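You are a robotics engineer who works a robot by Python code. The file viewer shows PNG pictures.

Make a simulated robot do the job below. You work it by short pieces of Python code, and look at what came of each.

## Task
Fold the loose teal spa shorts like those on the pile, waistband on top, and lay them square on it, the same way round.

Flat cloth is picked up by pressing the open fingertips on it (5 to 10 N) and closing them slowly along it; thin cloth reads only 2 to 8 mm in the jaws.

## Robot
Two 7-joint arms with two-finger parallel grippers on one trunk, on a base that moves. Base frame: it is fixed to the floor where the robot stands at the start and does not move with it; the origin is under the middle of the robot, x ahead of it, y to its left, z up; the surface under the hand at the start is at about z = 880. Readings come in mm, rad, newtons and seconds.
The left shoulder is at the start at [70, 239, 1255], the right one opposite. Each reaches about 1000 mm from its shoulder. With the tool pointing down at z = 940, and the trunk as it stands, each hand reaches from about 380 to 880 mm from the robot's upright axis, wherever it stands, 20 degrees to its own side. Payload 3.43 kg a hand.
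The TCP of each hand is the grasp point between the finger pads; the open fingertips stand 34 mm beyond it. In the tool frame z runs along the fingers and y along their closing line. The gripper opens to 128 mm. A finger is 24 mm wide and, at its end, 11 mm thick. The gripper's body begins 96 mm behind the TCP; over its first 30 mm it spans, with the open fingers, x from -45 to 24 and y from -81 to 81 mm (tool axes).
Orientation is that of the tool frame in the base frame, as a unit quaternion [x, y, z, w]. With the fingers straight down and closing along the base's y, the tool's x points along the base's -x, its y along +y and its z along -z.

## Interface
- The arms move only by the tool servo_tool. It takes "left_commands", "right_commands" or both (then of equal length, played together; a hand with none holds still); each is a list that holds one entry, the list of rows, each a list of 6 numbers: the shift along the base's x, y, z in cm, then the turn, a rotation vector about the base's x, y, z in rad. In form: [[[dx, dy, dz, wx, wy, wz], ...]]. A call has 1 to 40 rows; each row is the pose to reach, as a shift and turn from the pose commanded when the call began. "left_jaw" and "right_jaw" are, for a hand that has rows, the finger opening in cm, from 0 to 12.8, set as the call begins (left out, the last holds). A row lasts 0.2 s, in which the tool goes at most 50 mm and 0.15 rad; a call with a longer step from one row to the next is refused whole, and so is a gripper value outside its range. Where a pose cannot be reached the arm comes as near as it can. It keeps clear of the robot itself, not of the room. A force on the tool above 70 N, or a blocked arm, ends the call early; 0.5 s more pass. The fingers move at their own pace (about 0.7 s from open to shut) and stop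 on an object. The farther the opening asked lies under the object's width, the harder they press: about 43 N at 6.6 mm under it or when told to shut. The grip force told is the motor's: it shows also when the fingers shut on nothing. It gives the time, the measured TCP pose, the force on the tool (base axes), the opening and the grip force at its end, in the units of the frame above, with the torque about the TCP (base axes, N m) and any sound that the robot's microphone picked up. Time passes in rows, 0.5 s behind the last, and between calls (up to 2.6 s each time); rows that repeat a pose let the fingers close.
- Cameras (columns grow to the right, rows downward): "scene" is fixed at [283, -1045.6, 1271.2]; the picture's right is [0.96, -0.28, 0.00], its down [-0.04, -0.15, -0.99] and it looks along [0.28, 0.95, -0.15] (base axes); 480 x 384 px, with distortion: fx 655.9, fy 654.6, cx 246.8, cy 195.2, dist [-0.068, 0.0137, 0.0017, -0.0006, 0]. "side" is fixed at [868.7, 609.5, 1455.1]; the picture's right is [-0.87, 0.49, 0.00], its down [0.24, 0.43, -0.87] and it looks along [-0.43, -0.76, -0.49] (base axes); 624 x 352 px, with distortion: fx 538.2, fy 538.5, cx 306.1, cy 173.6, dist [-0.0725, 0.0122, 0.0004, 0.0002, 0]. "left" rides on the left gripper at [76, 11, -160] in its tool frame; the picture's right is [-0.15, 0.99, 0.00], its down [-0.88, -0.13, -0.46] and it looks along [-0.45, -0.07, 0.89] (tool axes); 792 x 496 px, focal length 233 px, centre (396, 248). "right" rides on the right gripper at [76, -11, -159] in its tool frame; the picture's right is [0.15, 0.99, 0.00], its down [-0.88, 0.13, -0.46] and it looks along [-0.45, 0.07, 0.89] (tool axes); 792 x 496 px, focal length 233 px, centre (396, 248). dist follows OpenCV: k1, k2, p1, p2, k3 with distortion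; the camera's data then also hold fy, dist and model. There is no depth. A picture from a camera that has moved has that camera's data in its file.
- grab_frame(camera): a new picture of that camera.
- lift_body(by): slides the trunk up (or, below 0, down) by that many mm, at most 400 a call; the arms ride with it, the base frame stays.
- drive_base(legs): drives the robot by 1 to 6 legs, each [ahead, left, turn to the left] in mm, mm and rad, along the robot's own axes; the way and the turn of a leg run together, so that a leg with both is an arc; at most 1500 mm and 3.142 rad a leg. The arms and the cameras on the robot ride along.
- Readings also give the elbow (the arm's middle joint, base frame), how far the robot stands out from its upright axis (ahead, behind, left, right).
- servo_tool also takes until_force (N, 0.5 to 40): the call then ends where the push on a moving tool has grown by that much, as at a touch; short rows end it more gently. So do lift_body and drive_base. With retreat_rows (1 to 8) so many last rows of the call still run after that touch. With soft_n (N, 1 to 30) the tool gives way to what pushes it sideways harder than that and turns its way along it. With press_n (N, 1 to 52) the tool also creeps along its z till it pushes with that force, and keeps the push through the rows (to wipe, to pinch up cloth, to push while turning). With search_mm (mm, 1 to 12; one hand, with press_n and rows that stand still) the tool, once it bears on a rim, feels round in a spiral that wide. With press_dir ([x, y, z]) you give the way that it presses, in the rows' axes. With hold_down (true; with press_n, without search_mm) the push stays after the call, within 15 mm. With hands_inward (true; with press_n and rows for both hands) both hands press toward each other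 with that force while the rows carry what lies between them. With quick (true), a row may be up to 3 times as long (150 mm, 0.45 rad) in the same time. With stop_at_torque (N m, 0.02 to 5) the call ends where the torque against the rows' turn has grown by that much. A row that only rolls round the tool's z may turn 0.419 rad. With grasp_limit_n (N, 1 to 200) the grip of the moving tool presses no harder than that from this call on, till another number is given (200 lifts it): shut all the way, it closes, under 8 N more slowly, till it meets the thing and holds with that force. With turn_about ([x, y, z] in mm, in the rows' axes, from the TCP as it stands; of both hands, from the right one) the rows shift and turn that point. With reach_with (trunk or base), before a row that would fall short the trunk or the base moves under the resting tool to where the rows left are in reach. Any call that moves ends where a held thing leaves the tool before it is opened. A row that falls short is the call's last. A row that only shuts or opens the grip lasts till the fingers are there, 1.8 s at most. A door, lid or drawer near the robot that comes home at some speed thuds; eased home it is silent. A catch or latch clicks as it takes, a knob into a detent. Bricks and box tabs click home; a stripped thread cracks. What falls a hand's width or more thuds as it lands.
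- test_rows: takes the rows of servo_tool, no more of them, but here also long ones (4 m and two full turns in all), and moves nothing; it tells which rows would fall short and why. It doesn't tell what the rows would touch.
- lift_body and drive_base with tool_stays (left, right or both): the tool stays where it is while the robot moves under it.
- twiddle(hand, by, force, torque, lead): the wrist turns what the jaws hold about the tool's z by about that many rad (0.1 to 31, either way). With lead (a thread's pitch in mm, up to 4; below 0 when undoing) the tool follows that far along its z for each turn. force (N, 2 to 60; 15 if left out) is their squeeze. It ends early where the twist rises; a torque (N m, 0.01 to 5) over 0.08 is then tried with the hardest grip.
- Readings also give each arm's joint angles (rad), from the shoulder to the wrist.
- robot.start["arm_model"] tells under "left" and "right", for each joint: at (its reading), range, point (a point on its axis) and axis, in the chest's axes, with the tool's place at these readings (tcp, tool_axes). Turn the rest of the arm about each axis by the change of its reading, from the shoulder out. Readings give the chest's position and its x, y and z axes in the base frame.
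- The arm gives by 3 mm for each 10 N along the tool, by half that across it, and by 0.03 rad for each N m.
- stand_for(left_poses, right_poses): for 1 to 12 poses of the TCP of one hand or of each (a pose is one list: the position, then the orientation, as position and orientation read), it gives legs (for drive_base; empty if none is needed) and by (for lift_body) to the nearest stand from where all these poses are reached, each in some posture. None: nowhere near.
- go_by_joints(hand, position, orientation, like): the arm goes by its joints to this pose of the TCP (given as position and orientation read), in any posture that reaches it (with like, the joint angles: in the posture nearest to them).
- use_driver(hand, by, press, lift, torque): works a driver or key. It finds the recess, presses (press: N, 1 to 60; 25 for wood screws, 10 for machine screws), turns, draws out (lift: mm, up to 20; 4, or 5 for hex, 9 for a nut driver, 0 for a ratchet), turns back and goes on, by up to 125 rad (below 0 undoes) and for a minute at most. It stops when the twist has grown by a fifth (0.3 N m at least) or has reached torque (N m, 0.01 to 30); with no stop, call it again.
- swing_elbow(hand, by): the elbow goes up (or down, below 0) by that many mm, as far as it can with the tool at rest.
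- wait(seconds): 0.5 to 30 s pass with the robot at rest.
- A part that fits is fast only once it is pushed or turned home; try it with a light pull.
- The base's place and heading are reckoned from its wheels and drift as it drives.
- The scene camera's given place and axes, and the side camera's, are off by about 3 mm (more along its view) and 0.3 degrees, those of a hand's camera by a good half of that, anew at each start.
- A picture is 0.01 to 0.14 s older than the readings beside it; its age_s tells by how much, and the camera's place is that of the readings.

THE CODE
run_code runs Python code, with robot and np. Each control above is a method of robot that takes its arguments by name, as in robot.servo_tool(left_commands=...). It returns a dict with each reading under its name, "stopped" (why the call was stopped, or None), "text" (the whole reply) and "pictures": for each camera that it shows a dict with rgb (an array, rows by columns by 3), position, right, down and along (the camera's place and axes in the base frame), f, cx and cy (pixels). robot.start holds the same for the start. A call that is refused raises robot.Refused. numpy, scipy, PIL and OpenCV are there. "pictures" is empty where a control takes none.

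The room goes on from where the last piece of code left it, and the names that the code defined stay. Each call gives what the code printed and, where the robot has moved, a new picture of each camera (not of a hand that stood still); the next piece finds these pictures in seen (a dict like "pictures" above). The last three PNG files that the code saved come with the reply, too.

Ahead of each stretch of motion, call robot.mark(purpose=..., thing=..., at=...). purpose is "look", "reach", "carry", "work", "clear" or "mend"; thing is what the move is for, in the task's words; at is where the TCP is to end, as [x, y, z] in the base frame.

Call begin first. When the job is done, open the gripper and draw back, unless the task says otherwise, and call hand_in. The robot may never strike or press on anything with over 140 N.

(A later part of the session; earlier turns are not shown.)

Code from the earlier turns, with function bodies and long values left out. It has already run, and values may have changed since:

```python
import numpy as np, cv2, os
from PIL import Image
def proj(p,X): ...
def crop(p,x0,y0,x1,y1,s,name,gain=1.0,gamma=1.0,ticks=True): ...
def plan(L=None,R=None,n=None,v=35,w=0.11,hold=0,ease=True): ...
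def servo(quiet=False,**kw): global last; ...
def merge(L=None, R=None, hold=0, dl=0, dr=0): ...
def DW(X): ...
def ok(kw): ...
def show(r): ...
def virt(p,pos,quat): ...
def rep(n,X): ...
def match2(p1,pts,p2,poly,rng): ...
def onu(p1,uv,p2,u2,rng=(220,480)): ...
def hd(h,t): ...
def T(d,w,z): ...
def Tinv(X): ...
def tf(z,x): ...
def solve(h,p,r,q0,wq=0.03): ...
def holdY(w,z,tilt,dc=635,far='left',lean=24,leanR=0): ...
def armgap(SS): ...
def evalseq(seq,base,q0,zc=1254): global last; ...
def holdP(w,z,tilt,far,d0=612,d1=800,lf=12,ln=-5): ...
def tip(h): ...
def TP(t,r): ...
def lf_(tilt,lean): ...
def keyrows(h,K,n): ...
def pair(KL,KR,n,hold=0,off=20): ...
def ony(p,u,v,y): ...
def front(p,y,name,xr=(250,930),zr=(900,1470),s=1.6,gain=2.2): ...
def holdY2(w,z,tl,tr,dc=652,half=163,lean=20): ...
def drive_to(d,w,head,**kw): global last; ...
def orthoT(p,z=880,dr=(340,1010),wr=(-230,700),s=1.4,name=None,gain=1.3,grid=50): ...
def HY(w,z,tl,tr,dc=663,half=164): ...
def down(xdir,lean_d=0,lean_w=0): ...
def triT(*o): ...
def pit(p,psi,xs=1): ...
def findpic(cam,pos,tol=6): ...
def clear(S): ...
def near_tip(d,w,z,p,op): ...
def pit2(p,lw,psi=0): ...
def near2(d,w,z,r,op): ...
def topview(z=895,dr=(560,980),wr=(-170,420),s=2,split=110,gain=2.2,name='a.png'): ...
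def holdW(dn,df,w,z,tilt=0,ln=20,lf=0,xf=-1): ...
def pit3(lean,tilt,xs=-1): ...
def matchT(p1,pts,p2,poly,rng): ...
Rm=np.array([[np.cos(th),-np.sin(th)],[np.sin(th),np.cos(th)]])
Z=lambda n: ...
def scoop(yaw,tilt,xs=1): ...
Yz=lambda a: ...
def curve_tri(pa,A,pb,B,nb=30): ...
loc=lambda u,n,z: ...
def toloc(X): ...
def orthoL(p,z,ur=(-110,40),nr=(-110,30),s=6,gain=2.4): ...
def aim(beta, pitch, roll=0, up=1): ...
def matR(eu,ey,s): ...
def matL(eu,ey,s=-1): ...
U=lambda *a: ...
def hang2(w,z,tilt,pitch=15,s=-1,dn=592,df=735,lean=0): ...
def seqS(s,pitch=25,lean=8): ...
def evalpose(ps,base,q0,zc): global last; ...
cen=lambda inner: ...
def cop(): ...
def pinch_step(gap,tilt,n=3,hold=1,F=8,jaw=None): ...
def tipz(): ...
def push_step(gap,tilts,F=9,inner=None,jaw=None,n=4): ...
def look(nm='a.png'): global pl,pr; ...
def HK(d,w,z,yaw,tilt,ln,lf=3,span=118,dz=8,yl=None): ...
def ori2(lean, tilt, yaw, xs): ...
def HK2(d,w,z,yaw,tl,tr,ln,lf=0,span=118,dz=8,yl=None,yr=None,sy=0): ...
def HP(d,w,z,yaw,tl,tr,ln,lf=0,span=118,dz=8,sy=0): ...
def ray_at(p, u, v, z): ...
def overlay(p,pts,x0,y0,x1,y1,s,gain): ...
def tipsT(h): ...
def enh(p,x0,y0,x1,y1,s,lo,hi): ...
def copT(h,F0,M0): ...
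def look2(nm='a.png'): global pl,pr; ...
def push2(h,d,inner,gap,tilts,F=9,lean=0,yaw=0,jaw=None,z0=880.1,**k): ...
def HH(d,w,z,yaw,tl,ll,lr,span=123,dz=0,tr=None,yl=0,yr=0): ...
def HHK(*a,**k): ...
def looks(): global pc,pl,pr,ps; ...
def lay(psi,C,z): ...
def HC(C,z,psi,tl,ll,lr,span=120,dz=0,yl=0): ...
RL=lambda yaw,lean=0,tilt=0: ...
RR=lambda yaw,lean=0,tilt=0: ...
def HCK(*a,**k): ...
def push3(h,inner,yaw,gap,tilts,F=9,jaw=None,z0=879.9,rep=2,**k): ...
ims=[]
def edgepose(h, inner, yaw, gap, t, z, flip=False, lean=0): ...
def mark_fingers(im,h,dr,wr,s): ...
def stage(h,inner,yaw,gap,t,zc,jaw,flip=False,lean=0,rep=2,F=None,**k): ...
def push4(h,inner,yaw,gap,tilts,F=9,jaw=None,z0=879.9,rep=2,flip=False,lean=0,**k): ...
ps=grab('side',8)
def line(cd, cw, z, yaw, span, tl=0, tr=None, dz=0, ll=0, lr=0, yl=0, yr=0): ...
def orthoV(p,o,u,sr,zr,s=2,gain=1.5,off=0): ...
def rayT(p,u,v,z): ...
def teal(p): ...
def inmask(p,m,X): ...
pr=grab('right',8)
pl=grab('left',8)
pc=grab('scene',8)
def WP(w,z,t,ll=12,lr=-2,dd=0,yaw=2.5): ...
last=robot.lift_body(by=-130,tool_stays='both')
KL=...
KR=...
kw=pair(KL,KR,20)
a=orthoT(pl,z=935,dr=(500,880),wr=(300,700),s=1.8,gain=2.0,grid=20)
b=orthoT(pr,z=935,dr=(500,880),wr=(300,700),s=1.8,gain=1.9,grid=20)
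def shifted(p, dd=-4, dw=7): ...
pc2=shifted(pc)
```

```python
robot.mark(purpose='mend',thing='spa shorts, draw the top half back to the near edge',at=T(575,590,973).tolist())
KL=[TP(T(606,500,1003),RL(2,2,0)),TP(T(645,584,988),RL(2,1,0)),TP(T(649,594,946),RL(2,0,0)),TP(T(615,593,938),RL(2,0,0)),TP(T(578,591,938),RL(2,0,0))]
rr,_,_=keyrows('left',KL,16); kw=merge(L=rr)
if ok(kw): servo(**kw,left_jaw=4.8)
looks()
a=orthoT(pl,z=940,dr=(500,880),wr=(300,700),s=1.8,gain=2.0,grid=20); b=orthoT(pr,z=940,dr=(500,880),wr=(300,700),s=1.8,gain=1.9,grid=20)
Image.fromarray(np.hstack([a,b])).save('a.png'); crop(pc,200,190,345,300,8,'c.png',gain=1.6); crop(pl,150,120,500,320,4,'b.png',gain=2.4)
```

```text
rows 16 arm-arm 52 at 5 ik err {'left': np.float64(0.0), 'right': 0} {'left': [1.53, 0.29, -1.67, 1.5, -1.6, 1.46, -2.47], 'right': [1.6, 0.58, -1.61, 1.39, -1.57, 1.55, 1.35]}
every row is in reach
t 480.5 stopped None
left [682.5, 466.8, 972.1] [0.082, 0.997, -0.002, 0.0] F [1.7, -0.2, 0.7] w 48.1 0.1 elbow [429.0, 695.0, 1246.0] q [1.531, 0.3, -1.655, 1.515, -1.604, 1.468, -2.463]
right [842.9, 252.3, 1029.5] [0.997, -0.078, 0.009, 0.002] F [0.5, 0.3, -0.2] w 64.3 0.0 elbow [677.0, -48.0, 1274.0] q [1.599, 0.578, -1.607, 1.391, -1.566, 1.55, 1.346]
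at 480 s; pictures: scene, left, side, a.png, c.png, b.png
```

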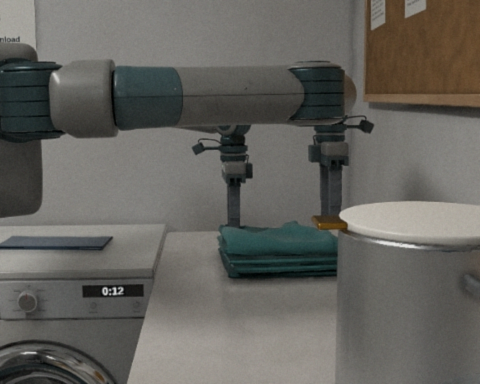

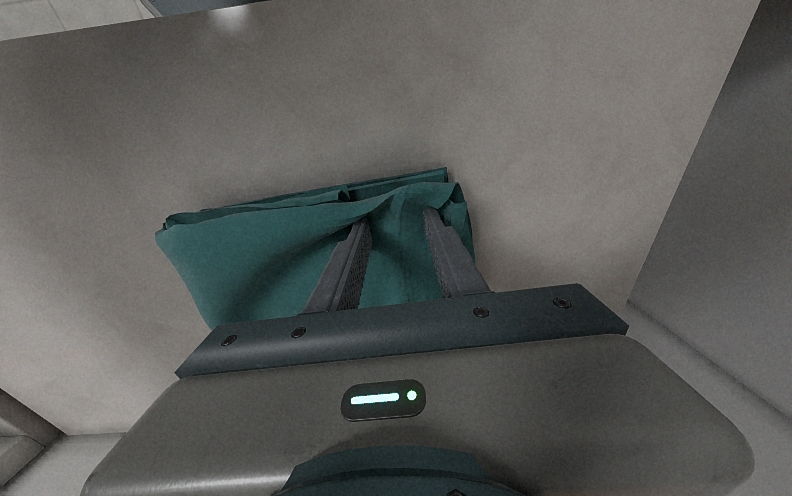

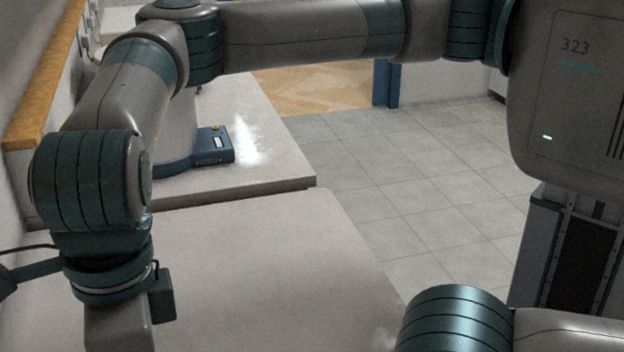

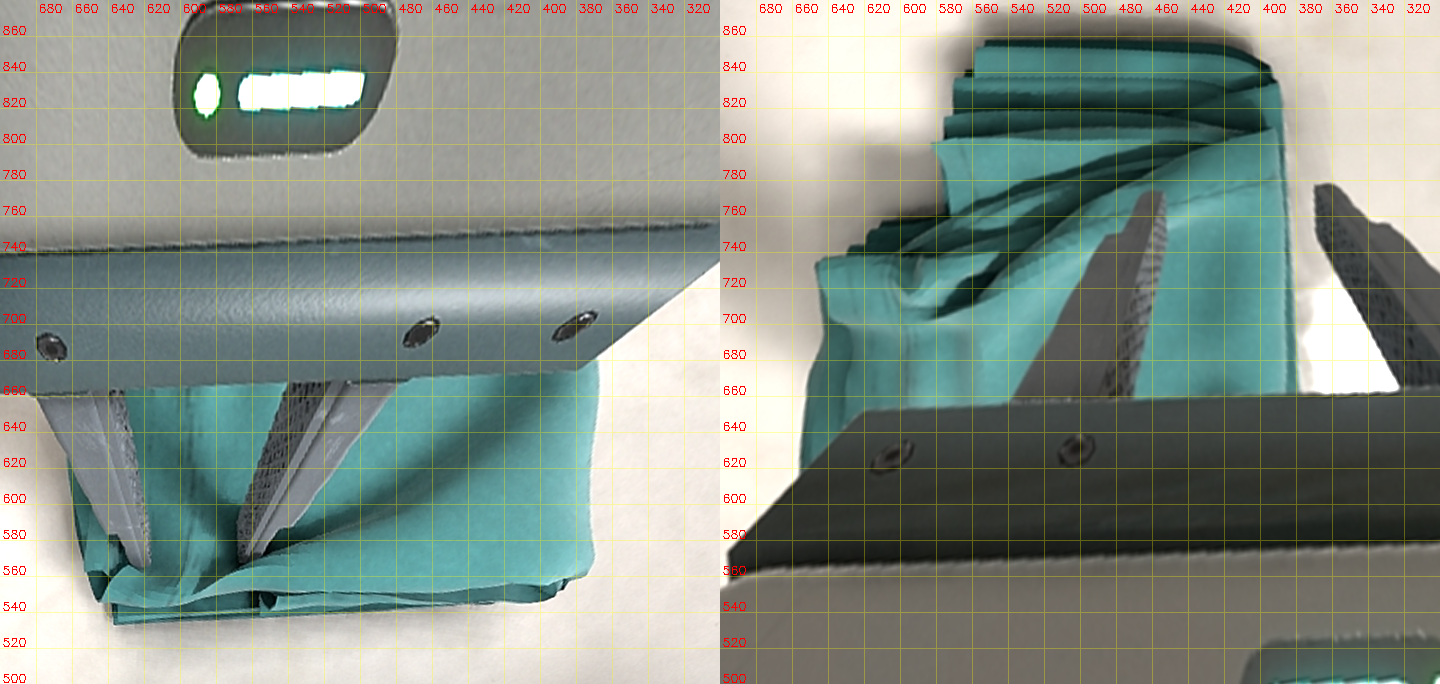

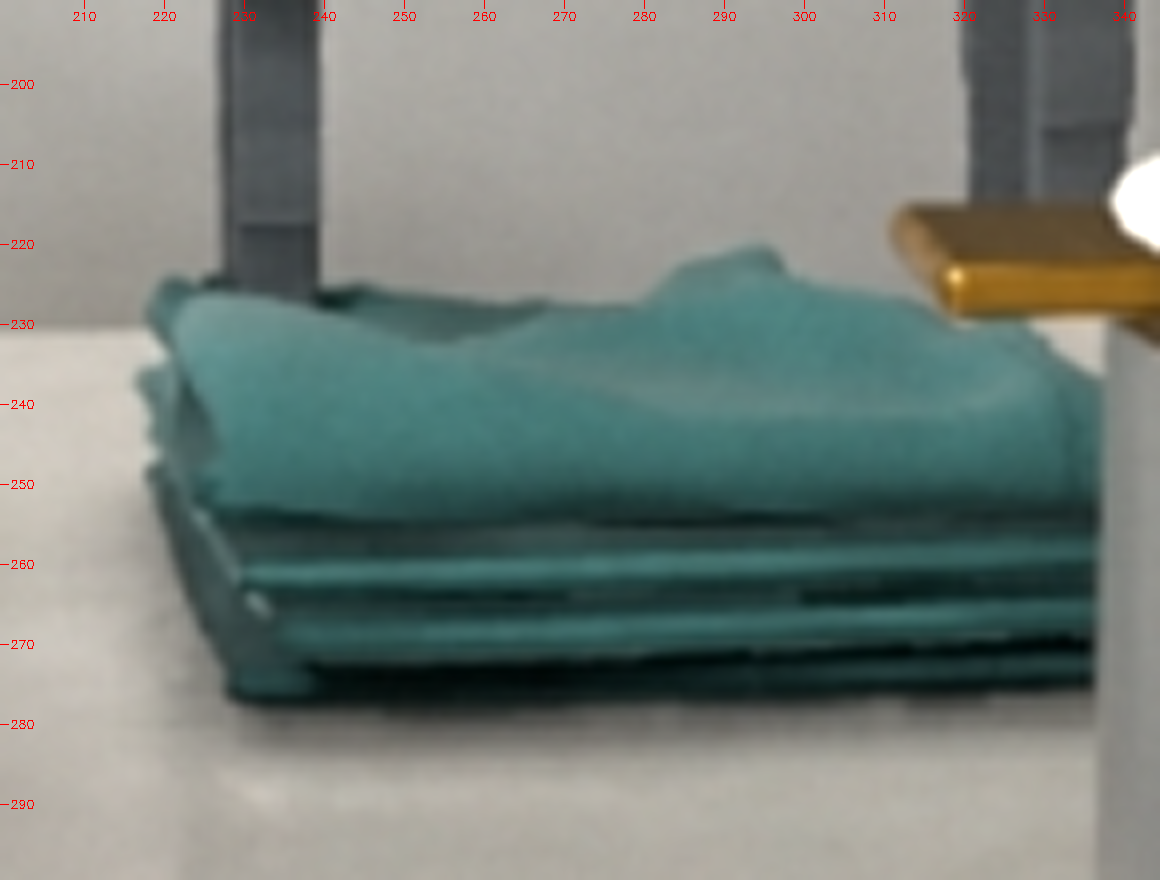

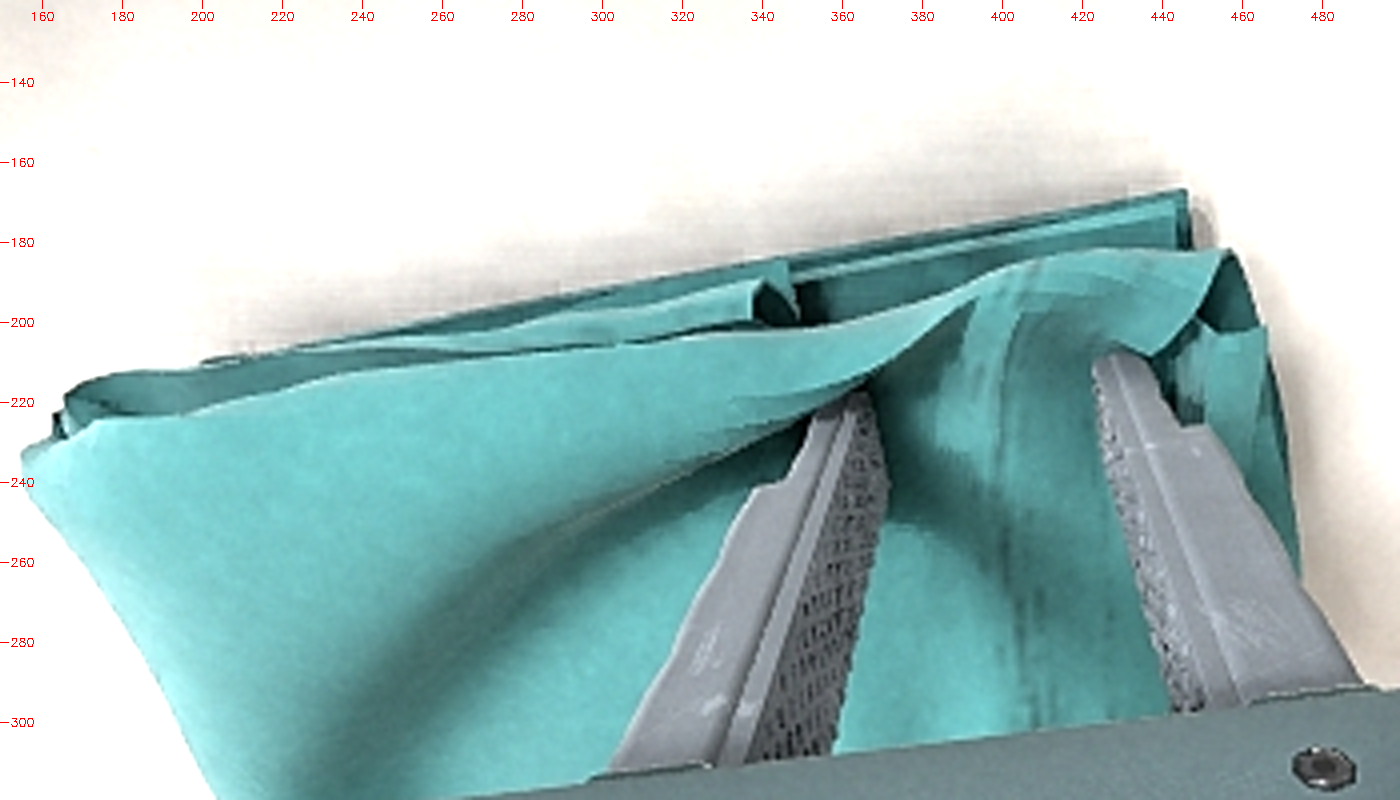

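```python
robot.mark(purpose='work',thing='spa shorts, pat the fold flat',at=T(575,425,968).tolist())
KL=[TP(T(579,590,968),RL(2,0,0)),TP(T(580,555,1003),RL(2,0,0)),TP(T(577,460,1008),RL(2,0,0)),TP(T(575,426,992),RL(2,0,0))]
KR=[TP(T(777,416,995),RR(2,1,0)),TP(T(776,420,993),RR(2,0.5,0)),TP(T(775,425,992),RR(2,0,0)),TP(T(774,430,990),RR(2,0,0))]
kw=pair(KL,KR,9)
if ok(kw): servo(**kw,right_jaw=4.2,left_jaw=4.8)
kw=plan(L=[TP(T(575,424,931),RL(2,0,0))],R=[TP(T(774,429,930),RR(2,0,0))],n=8,ease=False)
servo(**kw,until_force=5); tipsT('left'); tipsT('right')
looks()
a=orthoT(pl,z=940,dr=(500,880),wr=(300,700),s=1.8,gain=2.0,grid=20); b=orthoT(pr,z=940,dr=(500,880),wr=(300,700),s=1.8,gain=1.9,grid=20)
Image.fromarray(np.hstack([a,b])).save('a.png'); crop(pc,200,190,345,300,8,'c.png',gain=1.6)
```

```text
grip distance [271. 261. 226. 200. 199.]
max step 5.77 0.002 total turn 0.0
max step 0.27 0.005 total turn 0.02
rows 9 arm-arm 63 at 7 ik err {'left': np.float64(0.0), 'right': np.float64(0.0)} {'left': [1.6, 0.05, -1.62, 1.58, -1.54, 1.53, -2.15], 'right': [1.58, 0.53, -1.61, 1.32, -1.55, 1.55, 1.33]}
every row is in reach
Traceback (most recent call last):
  File "code242", line 5, in <module>
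    if ok(kw): servo(**kw,right_jaw=4.2,left_jaw=4.8)
               ~~~~~^^^^^^^^^^^^^^^^^^^^^^^^^^^^^^^^^
  File "code5", line 37, in servo
    last=robot.servo_tool(**kw)
Refused: row 6 steps farther than a row can; nothing moved
at 480 s; pictures: scene, side
```

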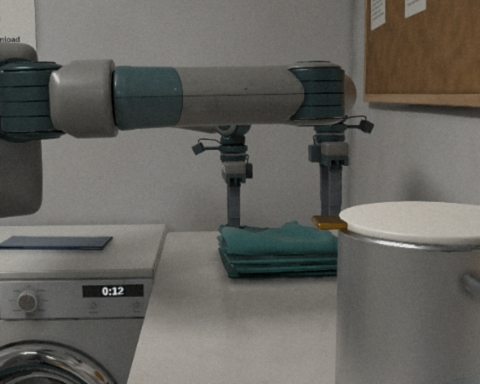

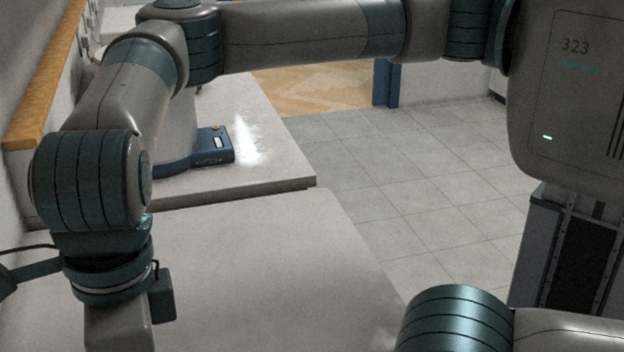

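```python
kw=pair(KL,KR,12)
if ok(kw):
    servo(**kw,right_jaw=4.2,left_jaw=4.8)
    kw=plan(L=[TP(T(575,424,931),RL(2,0,0))],R=[TP(T(774,429,930),RR(2,0,0))],n=8,ease=False)
    servo(**kw,until_force=5); tipsT('left'); tipsT('right')
looks()
a=orthoT(pl,z=940,dr=(500,880),wr=(300,700),s=1.8,gain=2.0,grid=20); b=orthoT(pr,z=940,dr=(500,880),wr=(300,700),s=1.8,gain=1.9,grid=20)
Image.fromarray(np.hstack([a,b])).save('a.png'); crop(pc,200,190,345,300,8,'c.png',gain=1.6)
```

```text
grip distance [272. 266. 251. 219. 201. 199.]
max step 4.32 0.001 total turn 0.0
max step 0.2 0.003 total turn 0.02
rows 12 arm-arm 63 at 10 ik err {'left': np.float64(0.0), 'right': np.float64(0.0)} {'left': [1.6, 0.05, -1.62, 1.58, -1.54, 1.53, -2.15], 'right': [1.58, 0.53, -1.61, 1.32, -1.55, 1.55, 1.33]}
every row is in reach
t 483.4 stopped None
left [647.0, 305.0, 1026.4] [0.082, 0.997, -0.001, -0.003] F [0.3, 0.3, -0.1] w 48.1 0.1 elbow [478.0, 600.0, 1281.0] q [1.606, 0.052, -1.621, 1.592, -1.536, 1.522, -2.143]
right [843.5, 269.7, 1024.3] [0.997, -0.083, -0.003, 0.001] F [0.4, -0.3, 0.0] w 42.2 0.2 elbow [679.0, -29.0, 1271.0] q [1.585, 0.534, -1.604, 1.333, -1.552, 1.548, 1.34]
t 486.3 stopped stopped in row 8 (left hand): the force on the tool changed by as much as was asked; the commanded pose now lies on the row's line, as far along as the tool got
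left [647.8, 302.9, 978.4] [0.082, 0.997, -0.002, -0.002] F [-0.9, 0.0, 2.5] w 48.1 0.1 elbow [479.0, 597.0, 1251.0] q [1.541, 0.044, -1.667, 1.576, -1.6, 1.471, -2.145]
right [843.1, 268.6, 977.2] [0.997, -0.083, 0.001, 0.001] F [0.5, -0.1, 2.3] w 42.2 0.1 elbow [678.0, -29.0, 1246.0] q [1.52, 0.532, -1.621, 1.332, -1.6, 1.485, 1.342]
  ! stopped in row 8 (left hand): the force on the tool changed by as much as was asked; the commanded pose now lies on the row's line, as far along as the tool got
left [[576.9, 388.8, 944.6], [576.6, 399.8, 944.5], [575.0, 447.8, 944.3], [574.6, 458.8, 944.2]] F [-0.9  0.   2.5] M [-0.03, -0.1, -0.02]
right [[773.2, 460.6, 943.1], [773.5, 449.6, 943.2], [774.9, 407.4, 943.2], [775.2, 396.5, 943.3]] F [ 0.5 -0.1  2.3] M [0.01, 0.16, -0.01]
at 486 s; pictures: scene, right, left, side, a.png, c.png
```

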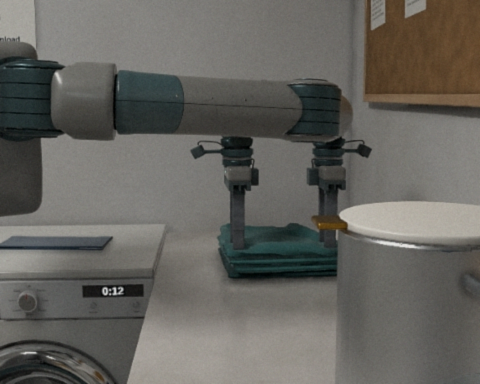

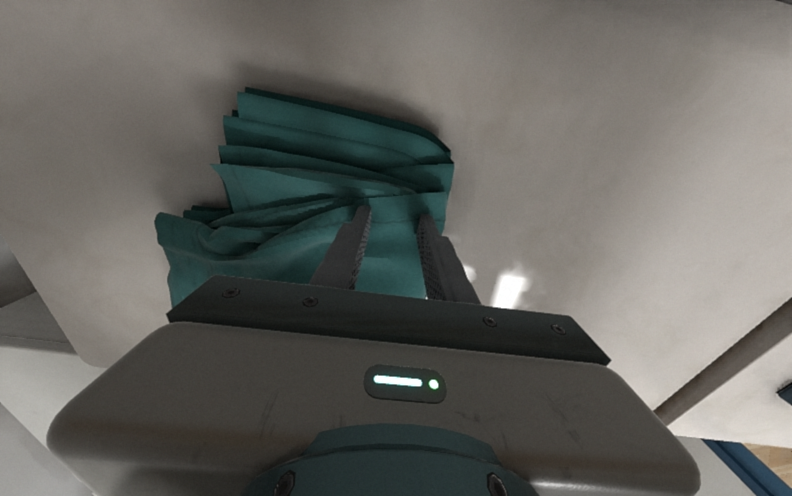

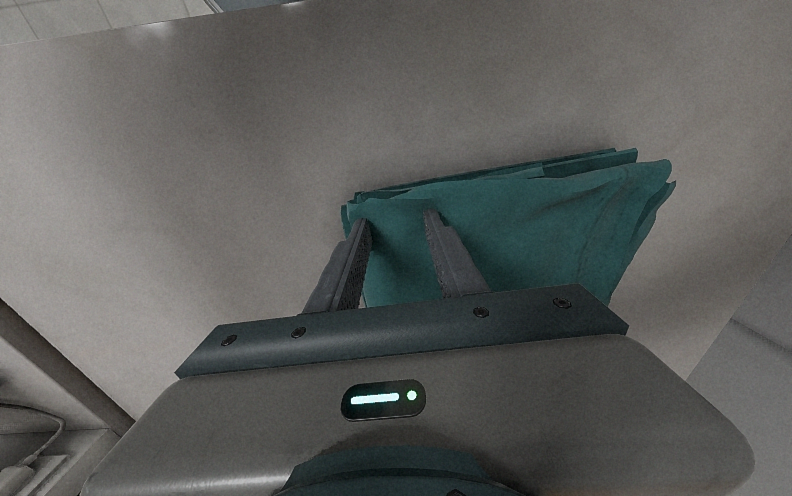

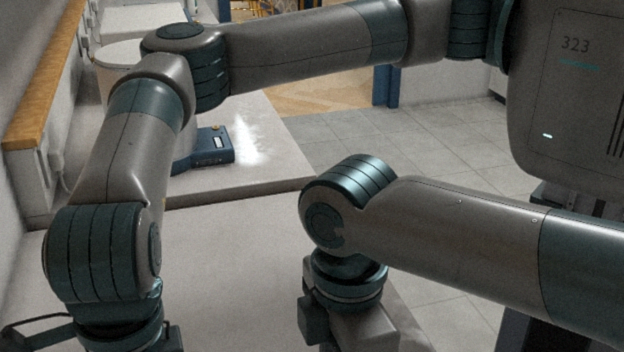

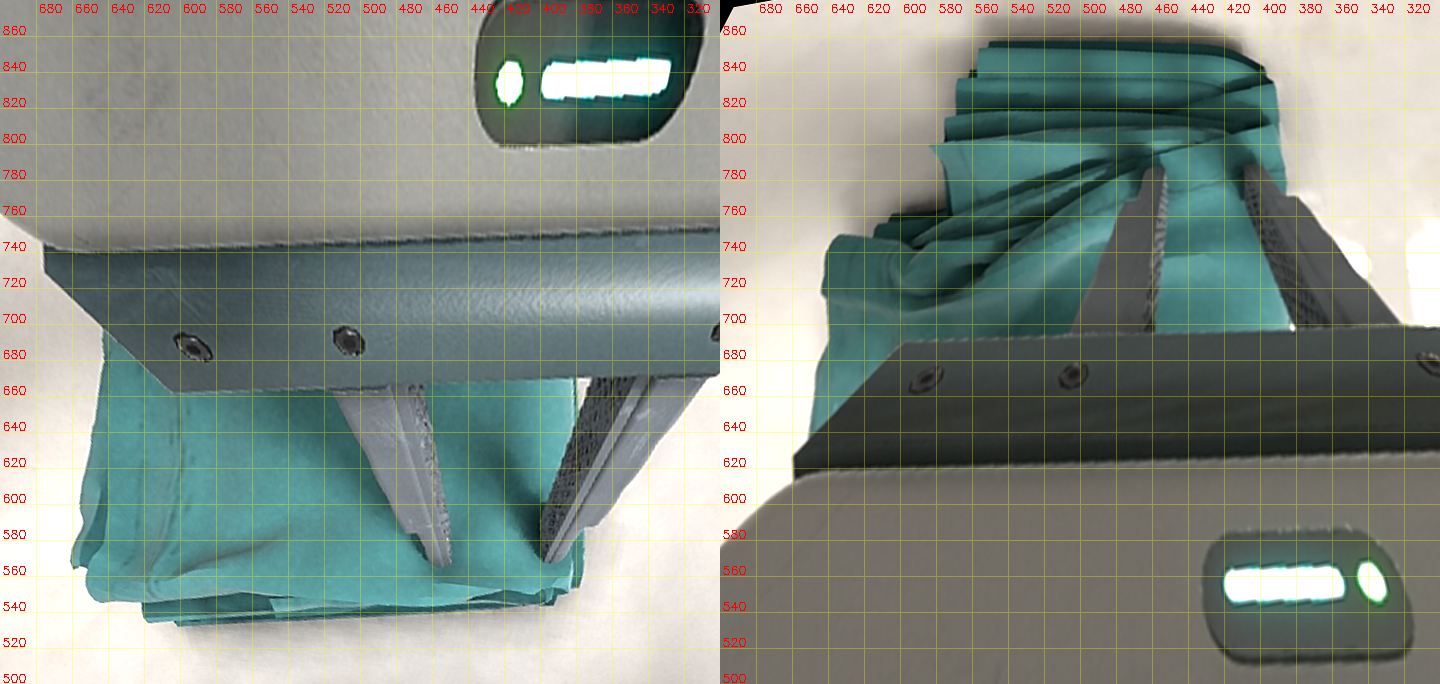

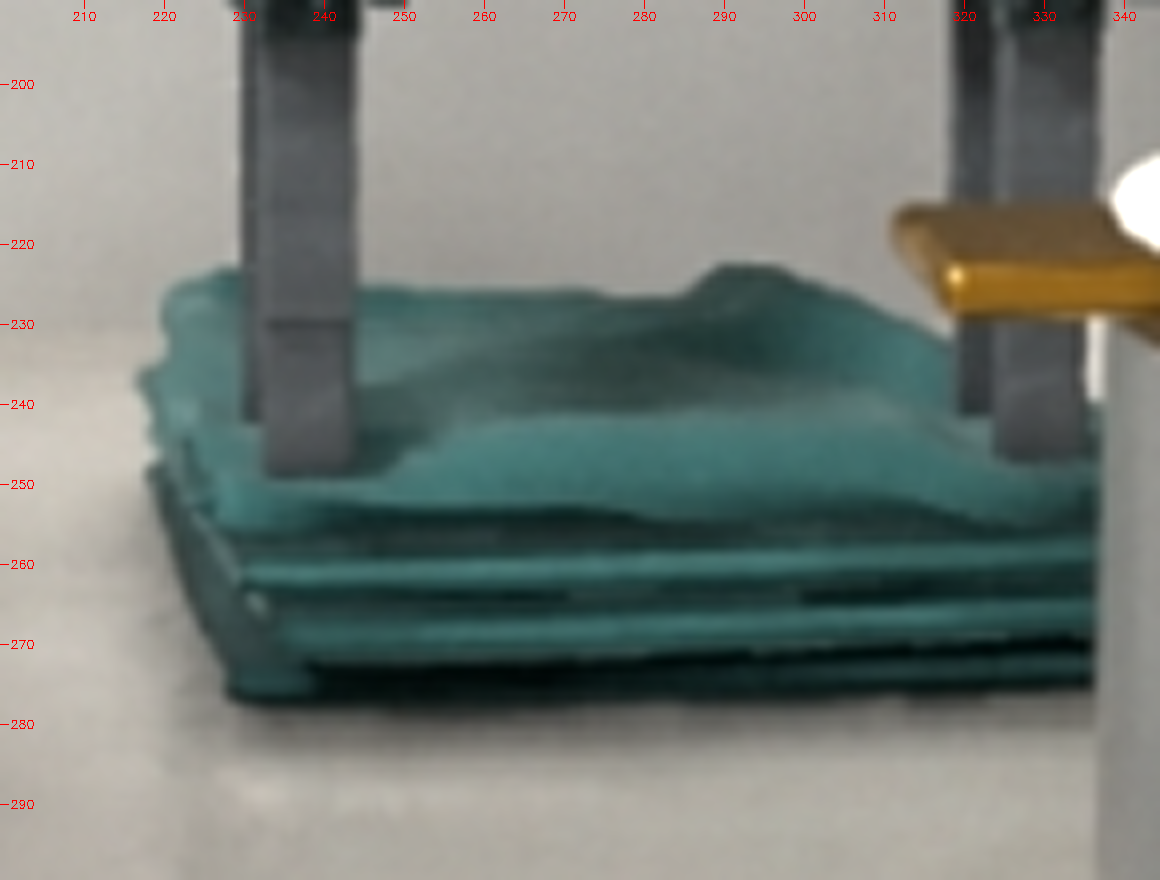

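```python
PL486,PR486=pl,pr
crop(pl,500,130,700,320,6,'a.png',gain=2.4); crop(pr,140,130,330,320,6,'b.png',gain=2.2)
print(Tinv(pl['position']),Tinv(pr['position']))
for z in (921,930,940,950): print(z,'L',[np.round(ray_at(pl,u,v,z)).tolist() for u,v in((637,149),(670,162),(676,182),(640,245),(341,208))],'R',[np.round(ray_at(pr,u,v,z)).tolist() for u,v in((184,210),(158,213),(158,243),(170,300),(447,193),(453,163))])
```

```text
[ 500.91667625  434.27118653 1139.        ] [ 849.82835913  442.70252994 1136.3       ]
921 L [[539.0, 637.0], [553.0, 670.0], [572.0, 682.0], [635.0, 673.0], [562.0, 373.0]] R [[746.0, 629.0], [739.0, 654.0], [704.0, 663.0], [628.0, 670.0], [806.0, 386.0], [833.0, 388.0]]
930 L [[537.0, 629.0], [551.0, 660.0], [569.0, 672.0], [630.0, 663.0], [559.0, 375.0]] R [[750.0, 621.0], [743.0, 646.0], [710.0, 654.0], [637.0, 661.0], [808.0, 388.0], [833.0, 390.0]]
940 L [[536.0, 620.0], [548.0, 649.0], [566.0, 661.0], [624.0, 652.0], [556.0, 378.0]] R [[755.0, 613.0], [748.0, 636.0], [717.0, 644.0], [648.0, 650.0], [810.0, 391.0], [834.0, 393.0]]
950 L [[534.0, 610.0], [546.0, 638.0], [562.0, 649.0], [617.0, 641.0], [554.0, 381.0]] R [[760.0, 604.0], [754.0, 626.0], [724.0, 634.0], [658.0, 640.0], [812.0, 394.0], [835.0, 396.0]]
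at 486 s; pictures: a.png, b.png
```

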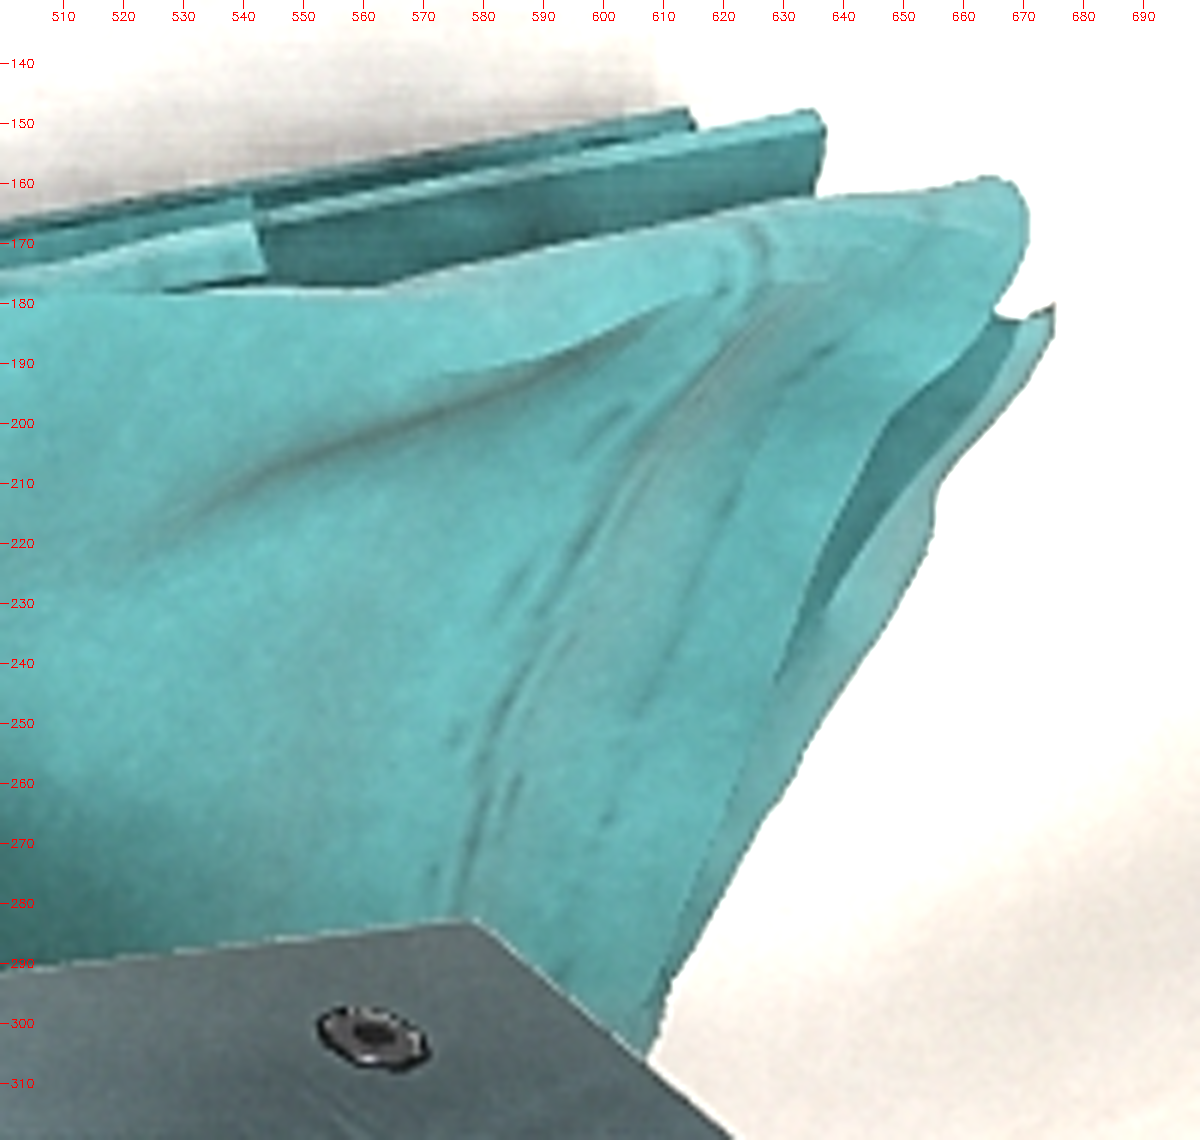

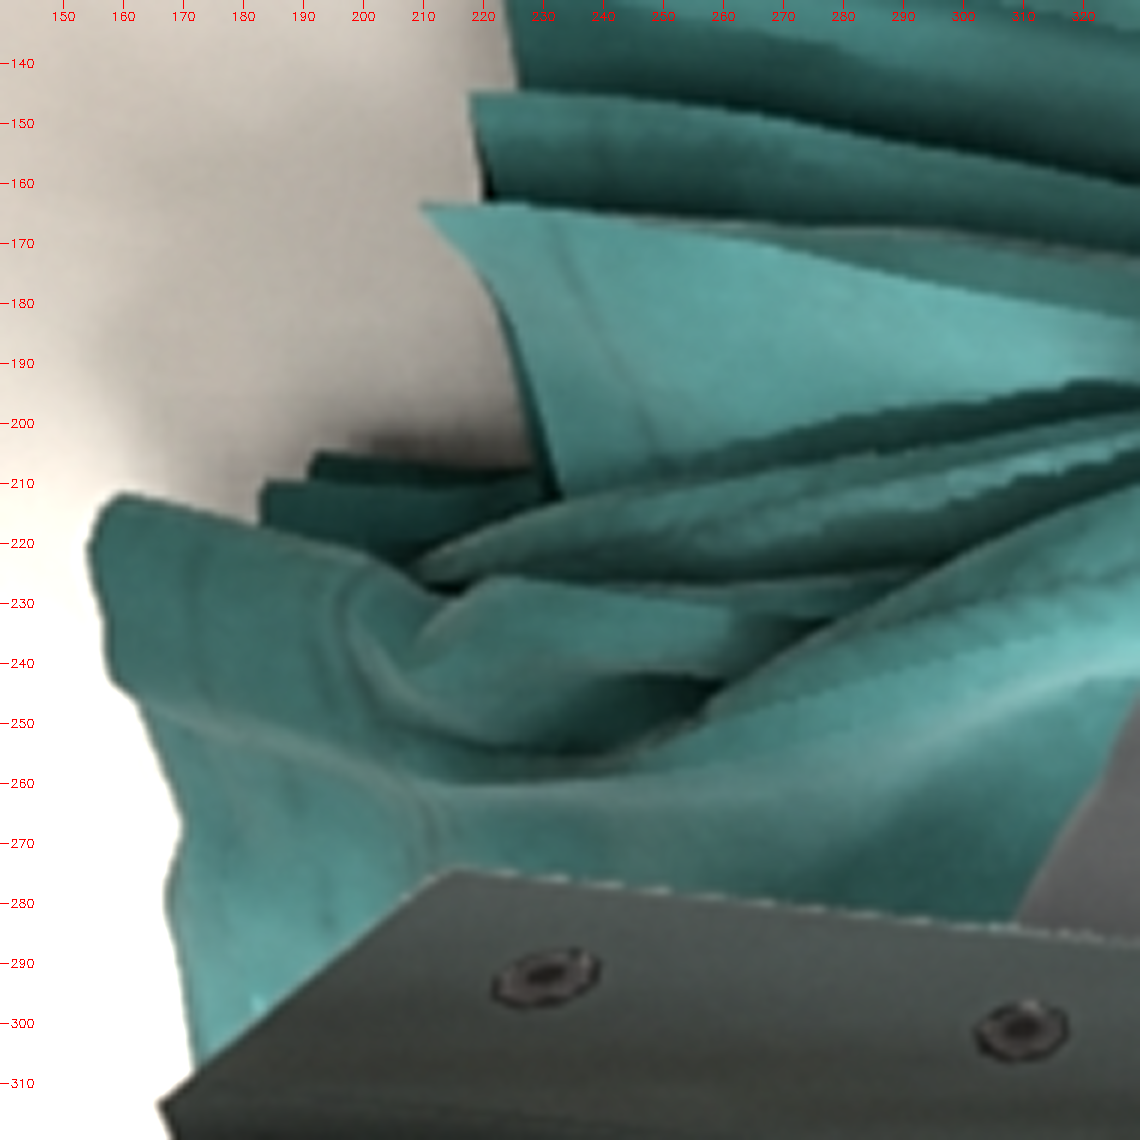

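```python
robot.mark(purpose='clear',thing='spa shorts',at=T(555,450,1150).tolist())
KL=[TP(T(575,424,1000),RL(2,0,0)),TP(T(555,450,1120),RL(2,6,0))]
KR=[TP(T(774,429,1000),RR(2,0,0)),TP(T(765,450,1120),RR(2,0,0))]
kw=pair(KL,KR,7)
if ok(kw): servo(**kw)
looks()
a=orthoT(pl,z=940,dr=(500,880),wr=(300,700),s=1.8,gain=2.0,grid=20); b=orthoT(pr,z=940,dr=(500,880),wr=(300,700),s=1.8,gain=1.9,grid=20)
Image.fromarray(np.hstack([a,b])).save('a.png'); crop(pc,200,190,345,300,8,'c.png',gain=1.6)
```

```text
grip distance [198. 199. 203. 211.]
max step 4.0 0.034 total turn 0.11
max step 3.88 0.002 total turn 0.0
rows 7 arm-arm 61 at 0 ik err {'left': np.float64(0.0), 'right': np.float64(0.0)} {'left': [1.77, 0.16, -1.49, 1.72, -1.45, 1.59, -2.11], 'right': [1.75, 0.46, -1.55, 1.23, -1.46, 1.72, 1.32]}
every row is in reach
t 488.2 stopped None
left [628.0, 333.7, 1153.4] [0.077, 0.995, -0.002, 0.056] F [0.0, -0.1, -1.3] w 48.1 0.1 elbow [451.0, 639.0, 1357.0] q [1.775, 0.161, -1.485, 1.74, -1.456, 1.6, -2.08]
right [838.0, 292.2, 1153.9] [0.997, -0.079, 0.0, -0.003] F [0.3, 0.1, -0.8] w 42.2 0.1 elbow [674.0, -5.0, 1336.0] q [1.744, 0.471, -1.529, 1.262, -1.463, 1.723, 1.335]
at 488 s; pictures: scene, right, left, side, a.png, c.png
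```

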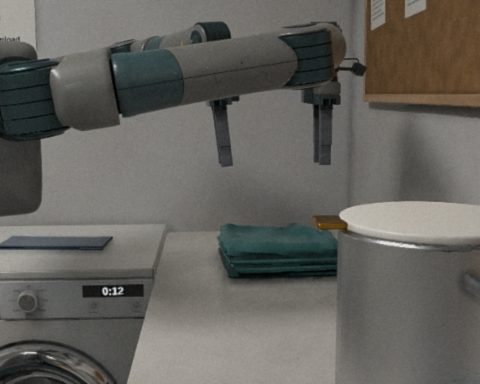

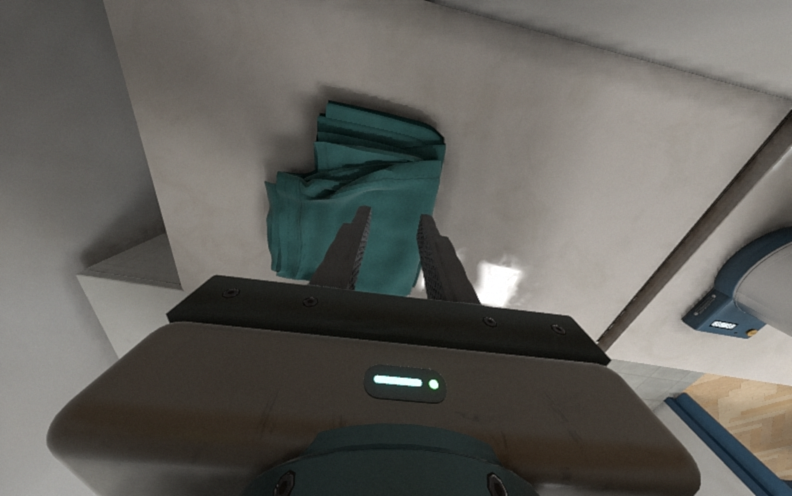

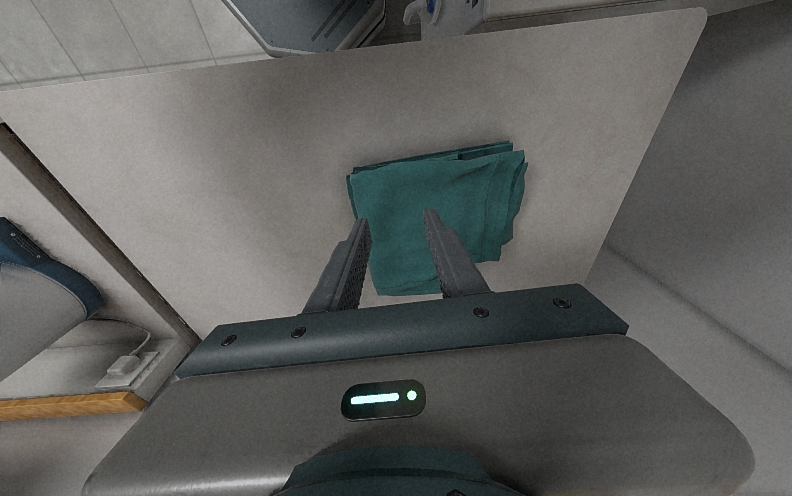

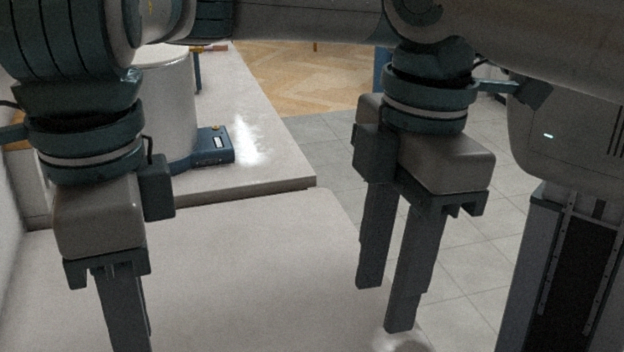

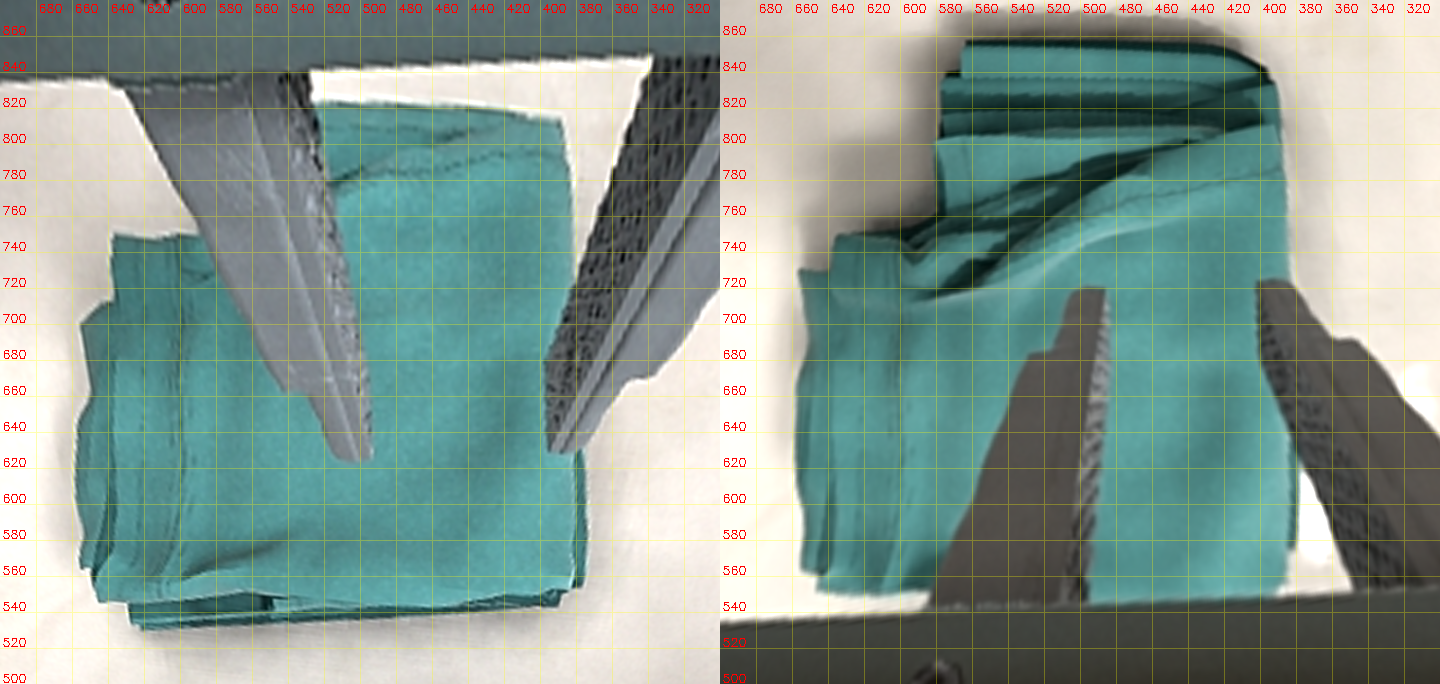

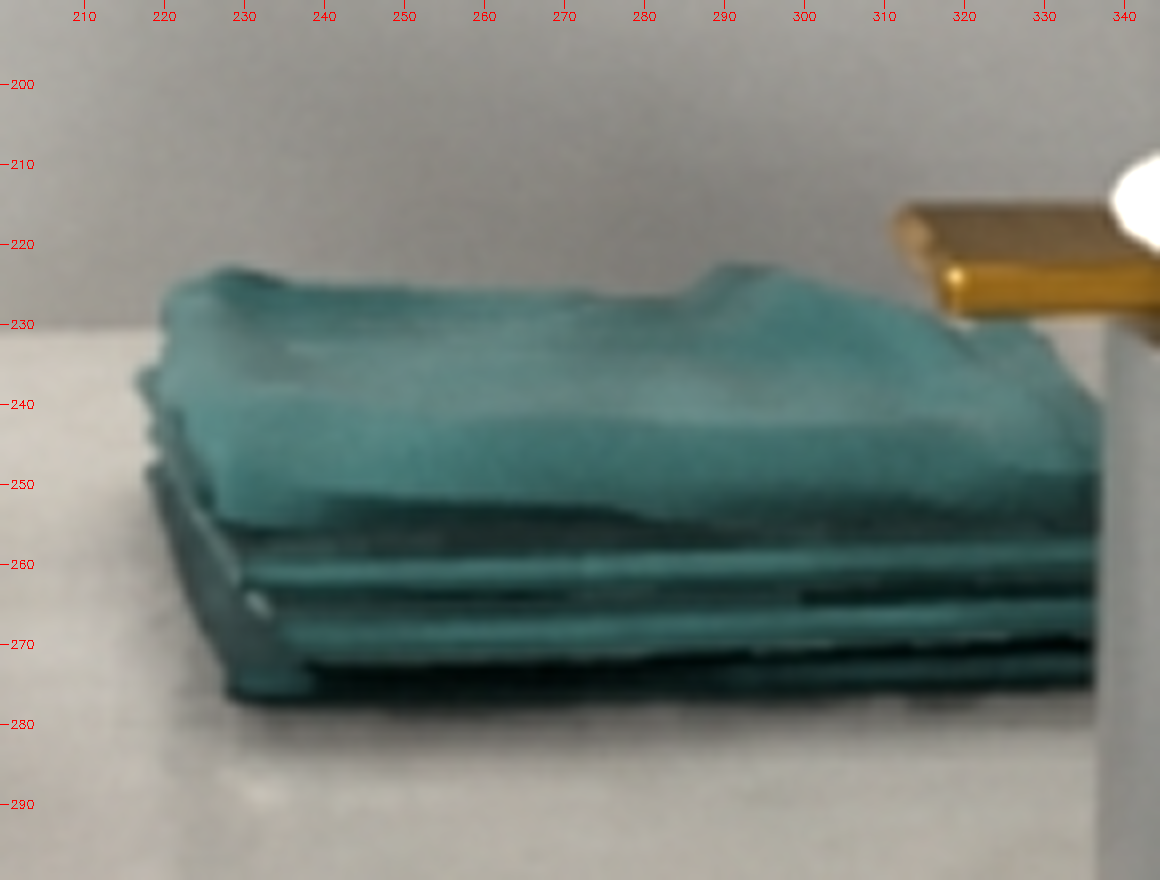

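```python
looks()
S=robot.start['pictures']
Image.fromarray(np.vstack([np.hstack([S['scene']['rgb'],pc['rgb']])])).resize((1440,576),Image.BICUBIC).save('a.png')
Image.fromarray(np.hstack([S['side']['rgb'],ps['rgb']])).save('b.png')
# the pile's top shorts as measured before, moved to their present place
old=np.array([(565,631),(754,631),(758,592),(778,560),(851,562),(843,420),(842,366),(568,364)],float)
a=np.radians(2.7); Rm=np.array([[np.cos(a),-np.sin(a)],[np.sin(a),np.cos(a)]]); new=(old-old[0])@Rm.T+[539,637]
ims=[]
for p in (pl,pr):
    im=orthoT(p,z=943,dr=(500,880),wr=(320,700),s=1.9,gain=2.0,grid=0)
    cv2.polylines(im,[np.c_[(700-new[:,1])*1.9,(880-new[:,0])*1.9].round().astype(np.int32)],True,(255,0,255),1); ims.append(im)
Image.fromarray(np.hstack(ims)).save('c.png'); print(new.round()); print(last['stops so far'])
```

```text
Traceback (most recent call last):
  File "code246", line 3, in <module>
    Image.fromarray(np.vstack([np.hstack([S['scene']['rgb'],pc['rgb']])])).resize((1440,576),Image.BICUBIC).save('a.png')
    ~~~~~~~~~~~~~~~^^^^^^^^^^^^^^^^^^^^^^^^^^^^^^^^^^^^^^^^^^^^^^^^^^^^^^^
TypeError: Cannot handle this data type: (1, 1, 3), <f4
at 488 s; pictures: none, as the robot has not moved
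```

```python
u8=lambda x:np.clip(x,0,255).astype(np.uint8)
Image.fromarray(np.hstack([u8(S['scene']['rgb']),u8(pc['rgb'])])).resize((1440,576),Image.BICUBIC).save('a.png')
Image.fromarray(np.hstack([u8(S['side']['rgb']),u8(ps['rgb'])])).save('b.png')
old=np.array([(565,631),(754,631),(758,592),(778,560),(851,562),(843,420),(842,366),(568,364)],float)
a=np.radians(2.7); Rm=np.array([[np.cos(a),-np.sin(a)],[np.sin(a),np.cos(a)]]); new=(old-old[0])@Rm.T+[539,637]
ims=[]
for p in (pl,pr):
    im=orthoT(p,z=943,dr=(500,880),wr=(320,700),s=1.9,gain=2.0,grid=0)
    cv2.polylines(im,[np.c_[(700-new[:,1])*1.9,(880-new[:,0])*1.9].round().astype(np.int32)],True,(255,0,255),1); ims.append(im)
Image.fromarray(np.hstack(ims)).save('c.png'); print(new.round()); print(last['stops so far'])
```

```text
[[539. 637.]
 [728. 646.]
 [734. 607.]
 [755. 576.]
 [828. 582.]
 [827. 439.]
 [828. 385.]
 [555. 370.]]
1
at 488 s; pictures: a.png, b.png, c.png
```

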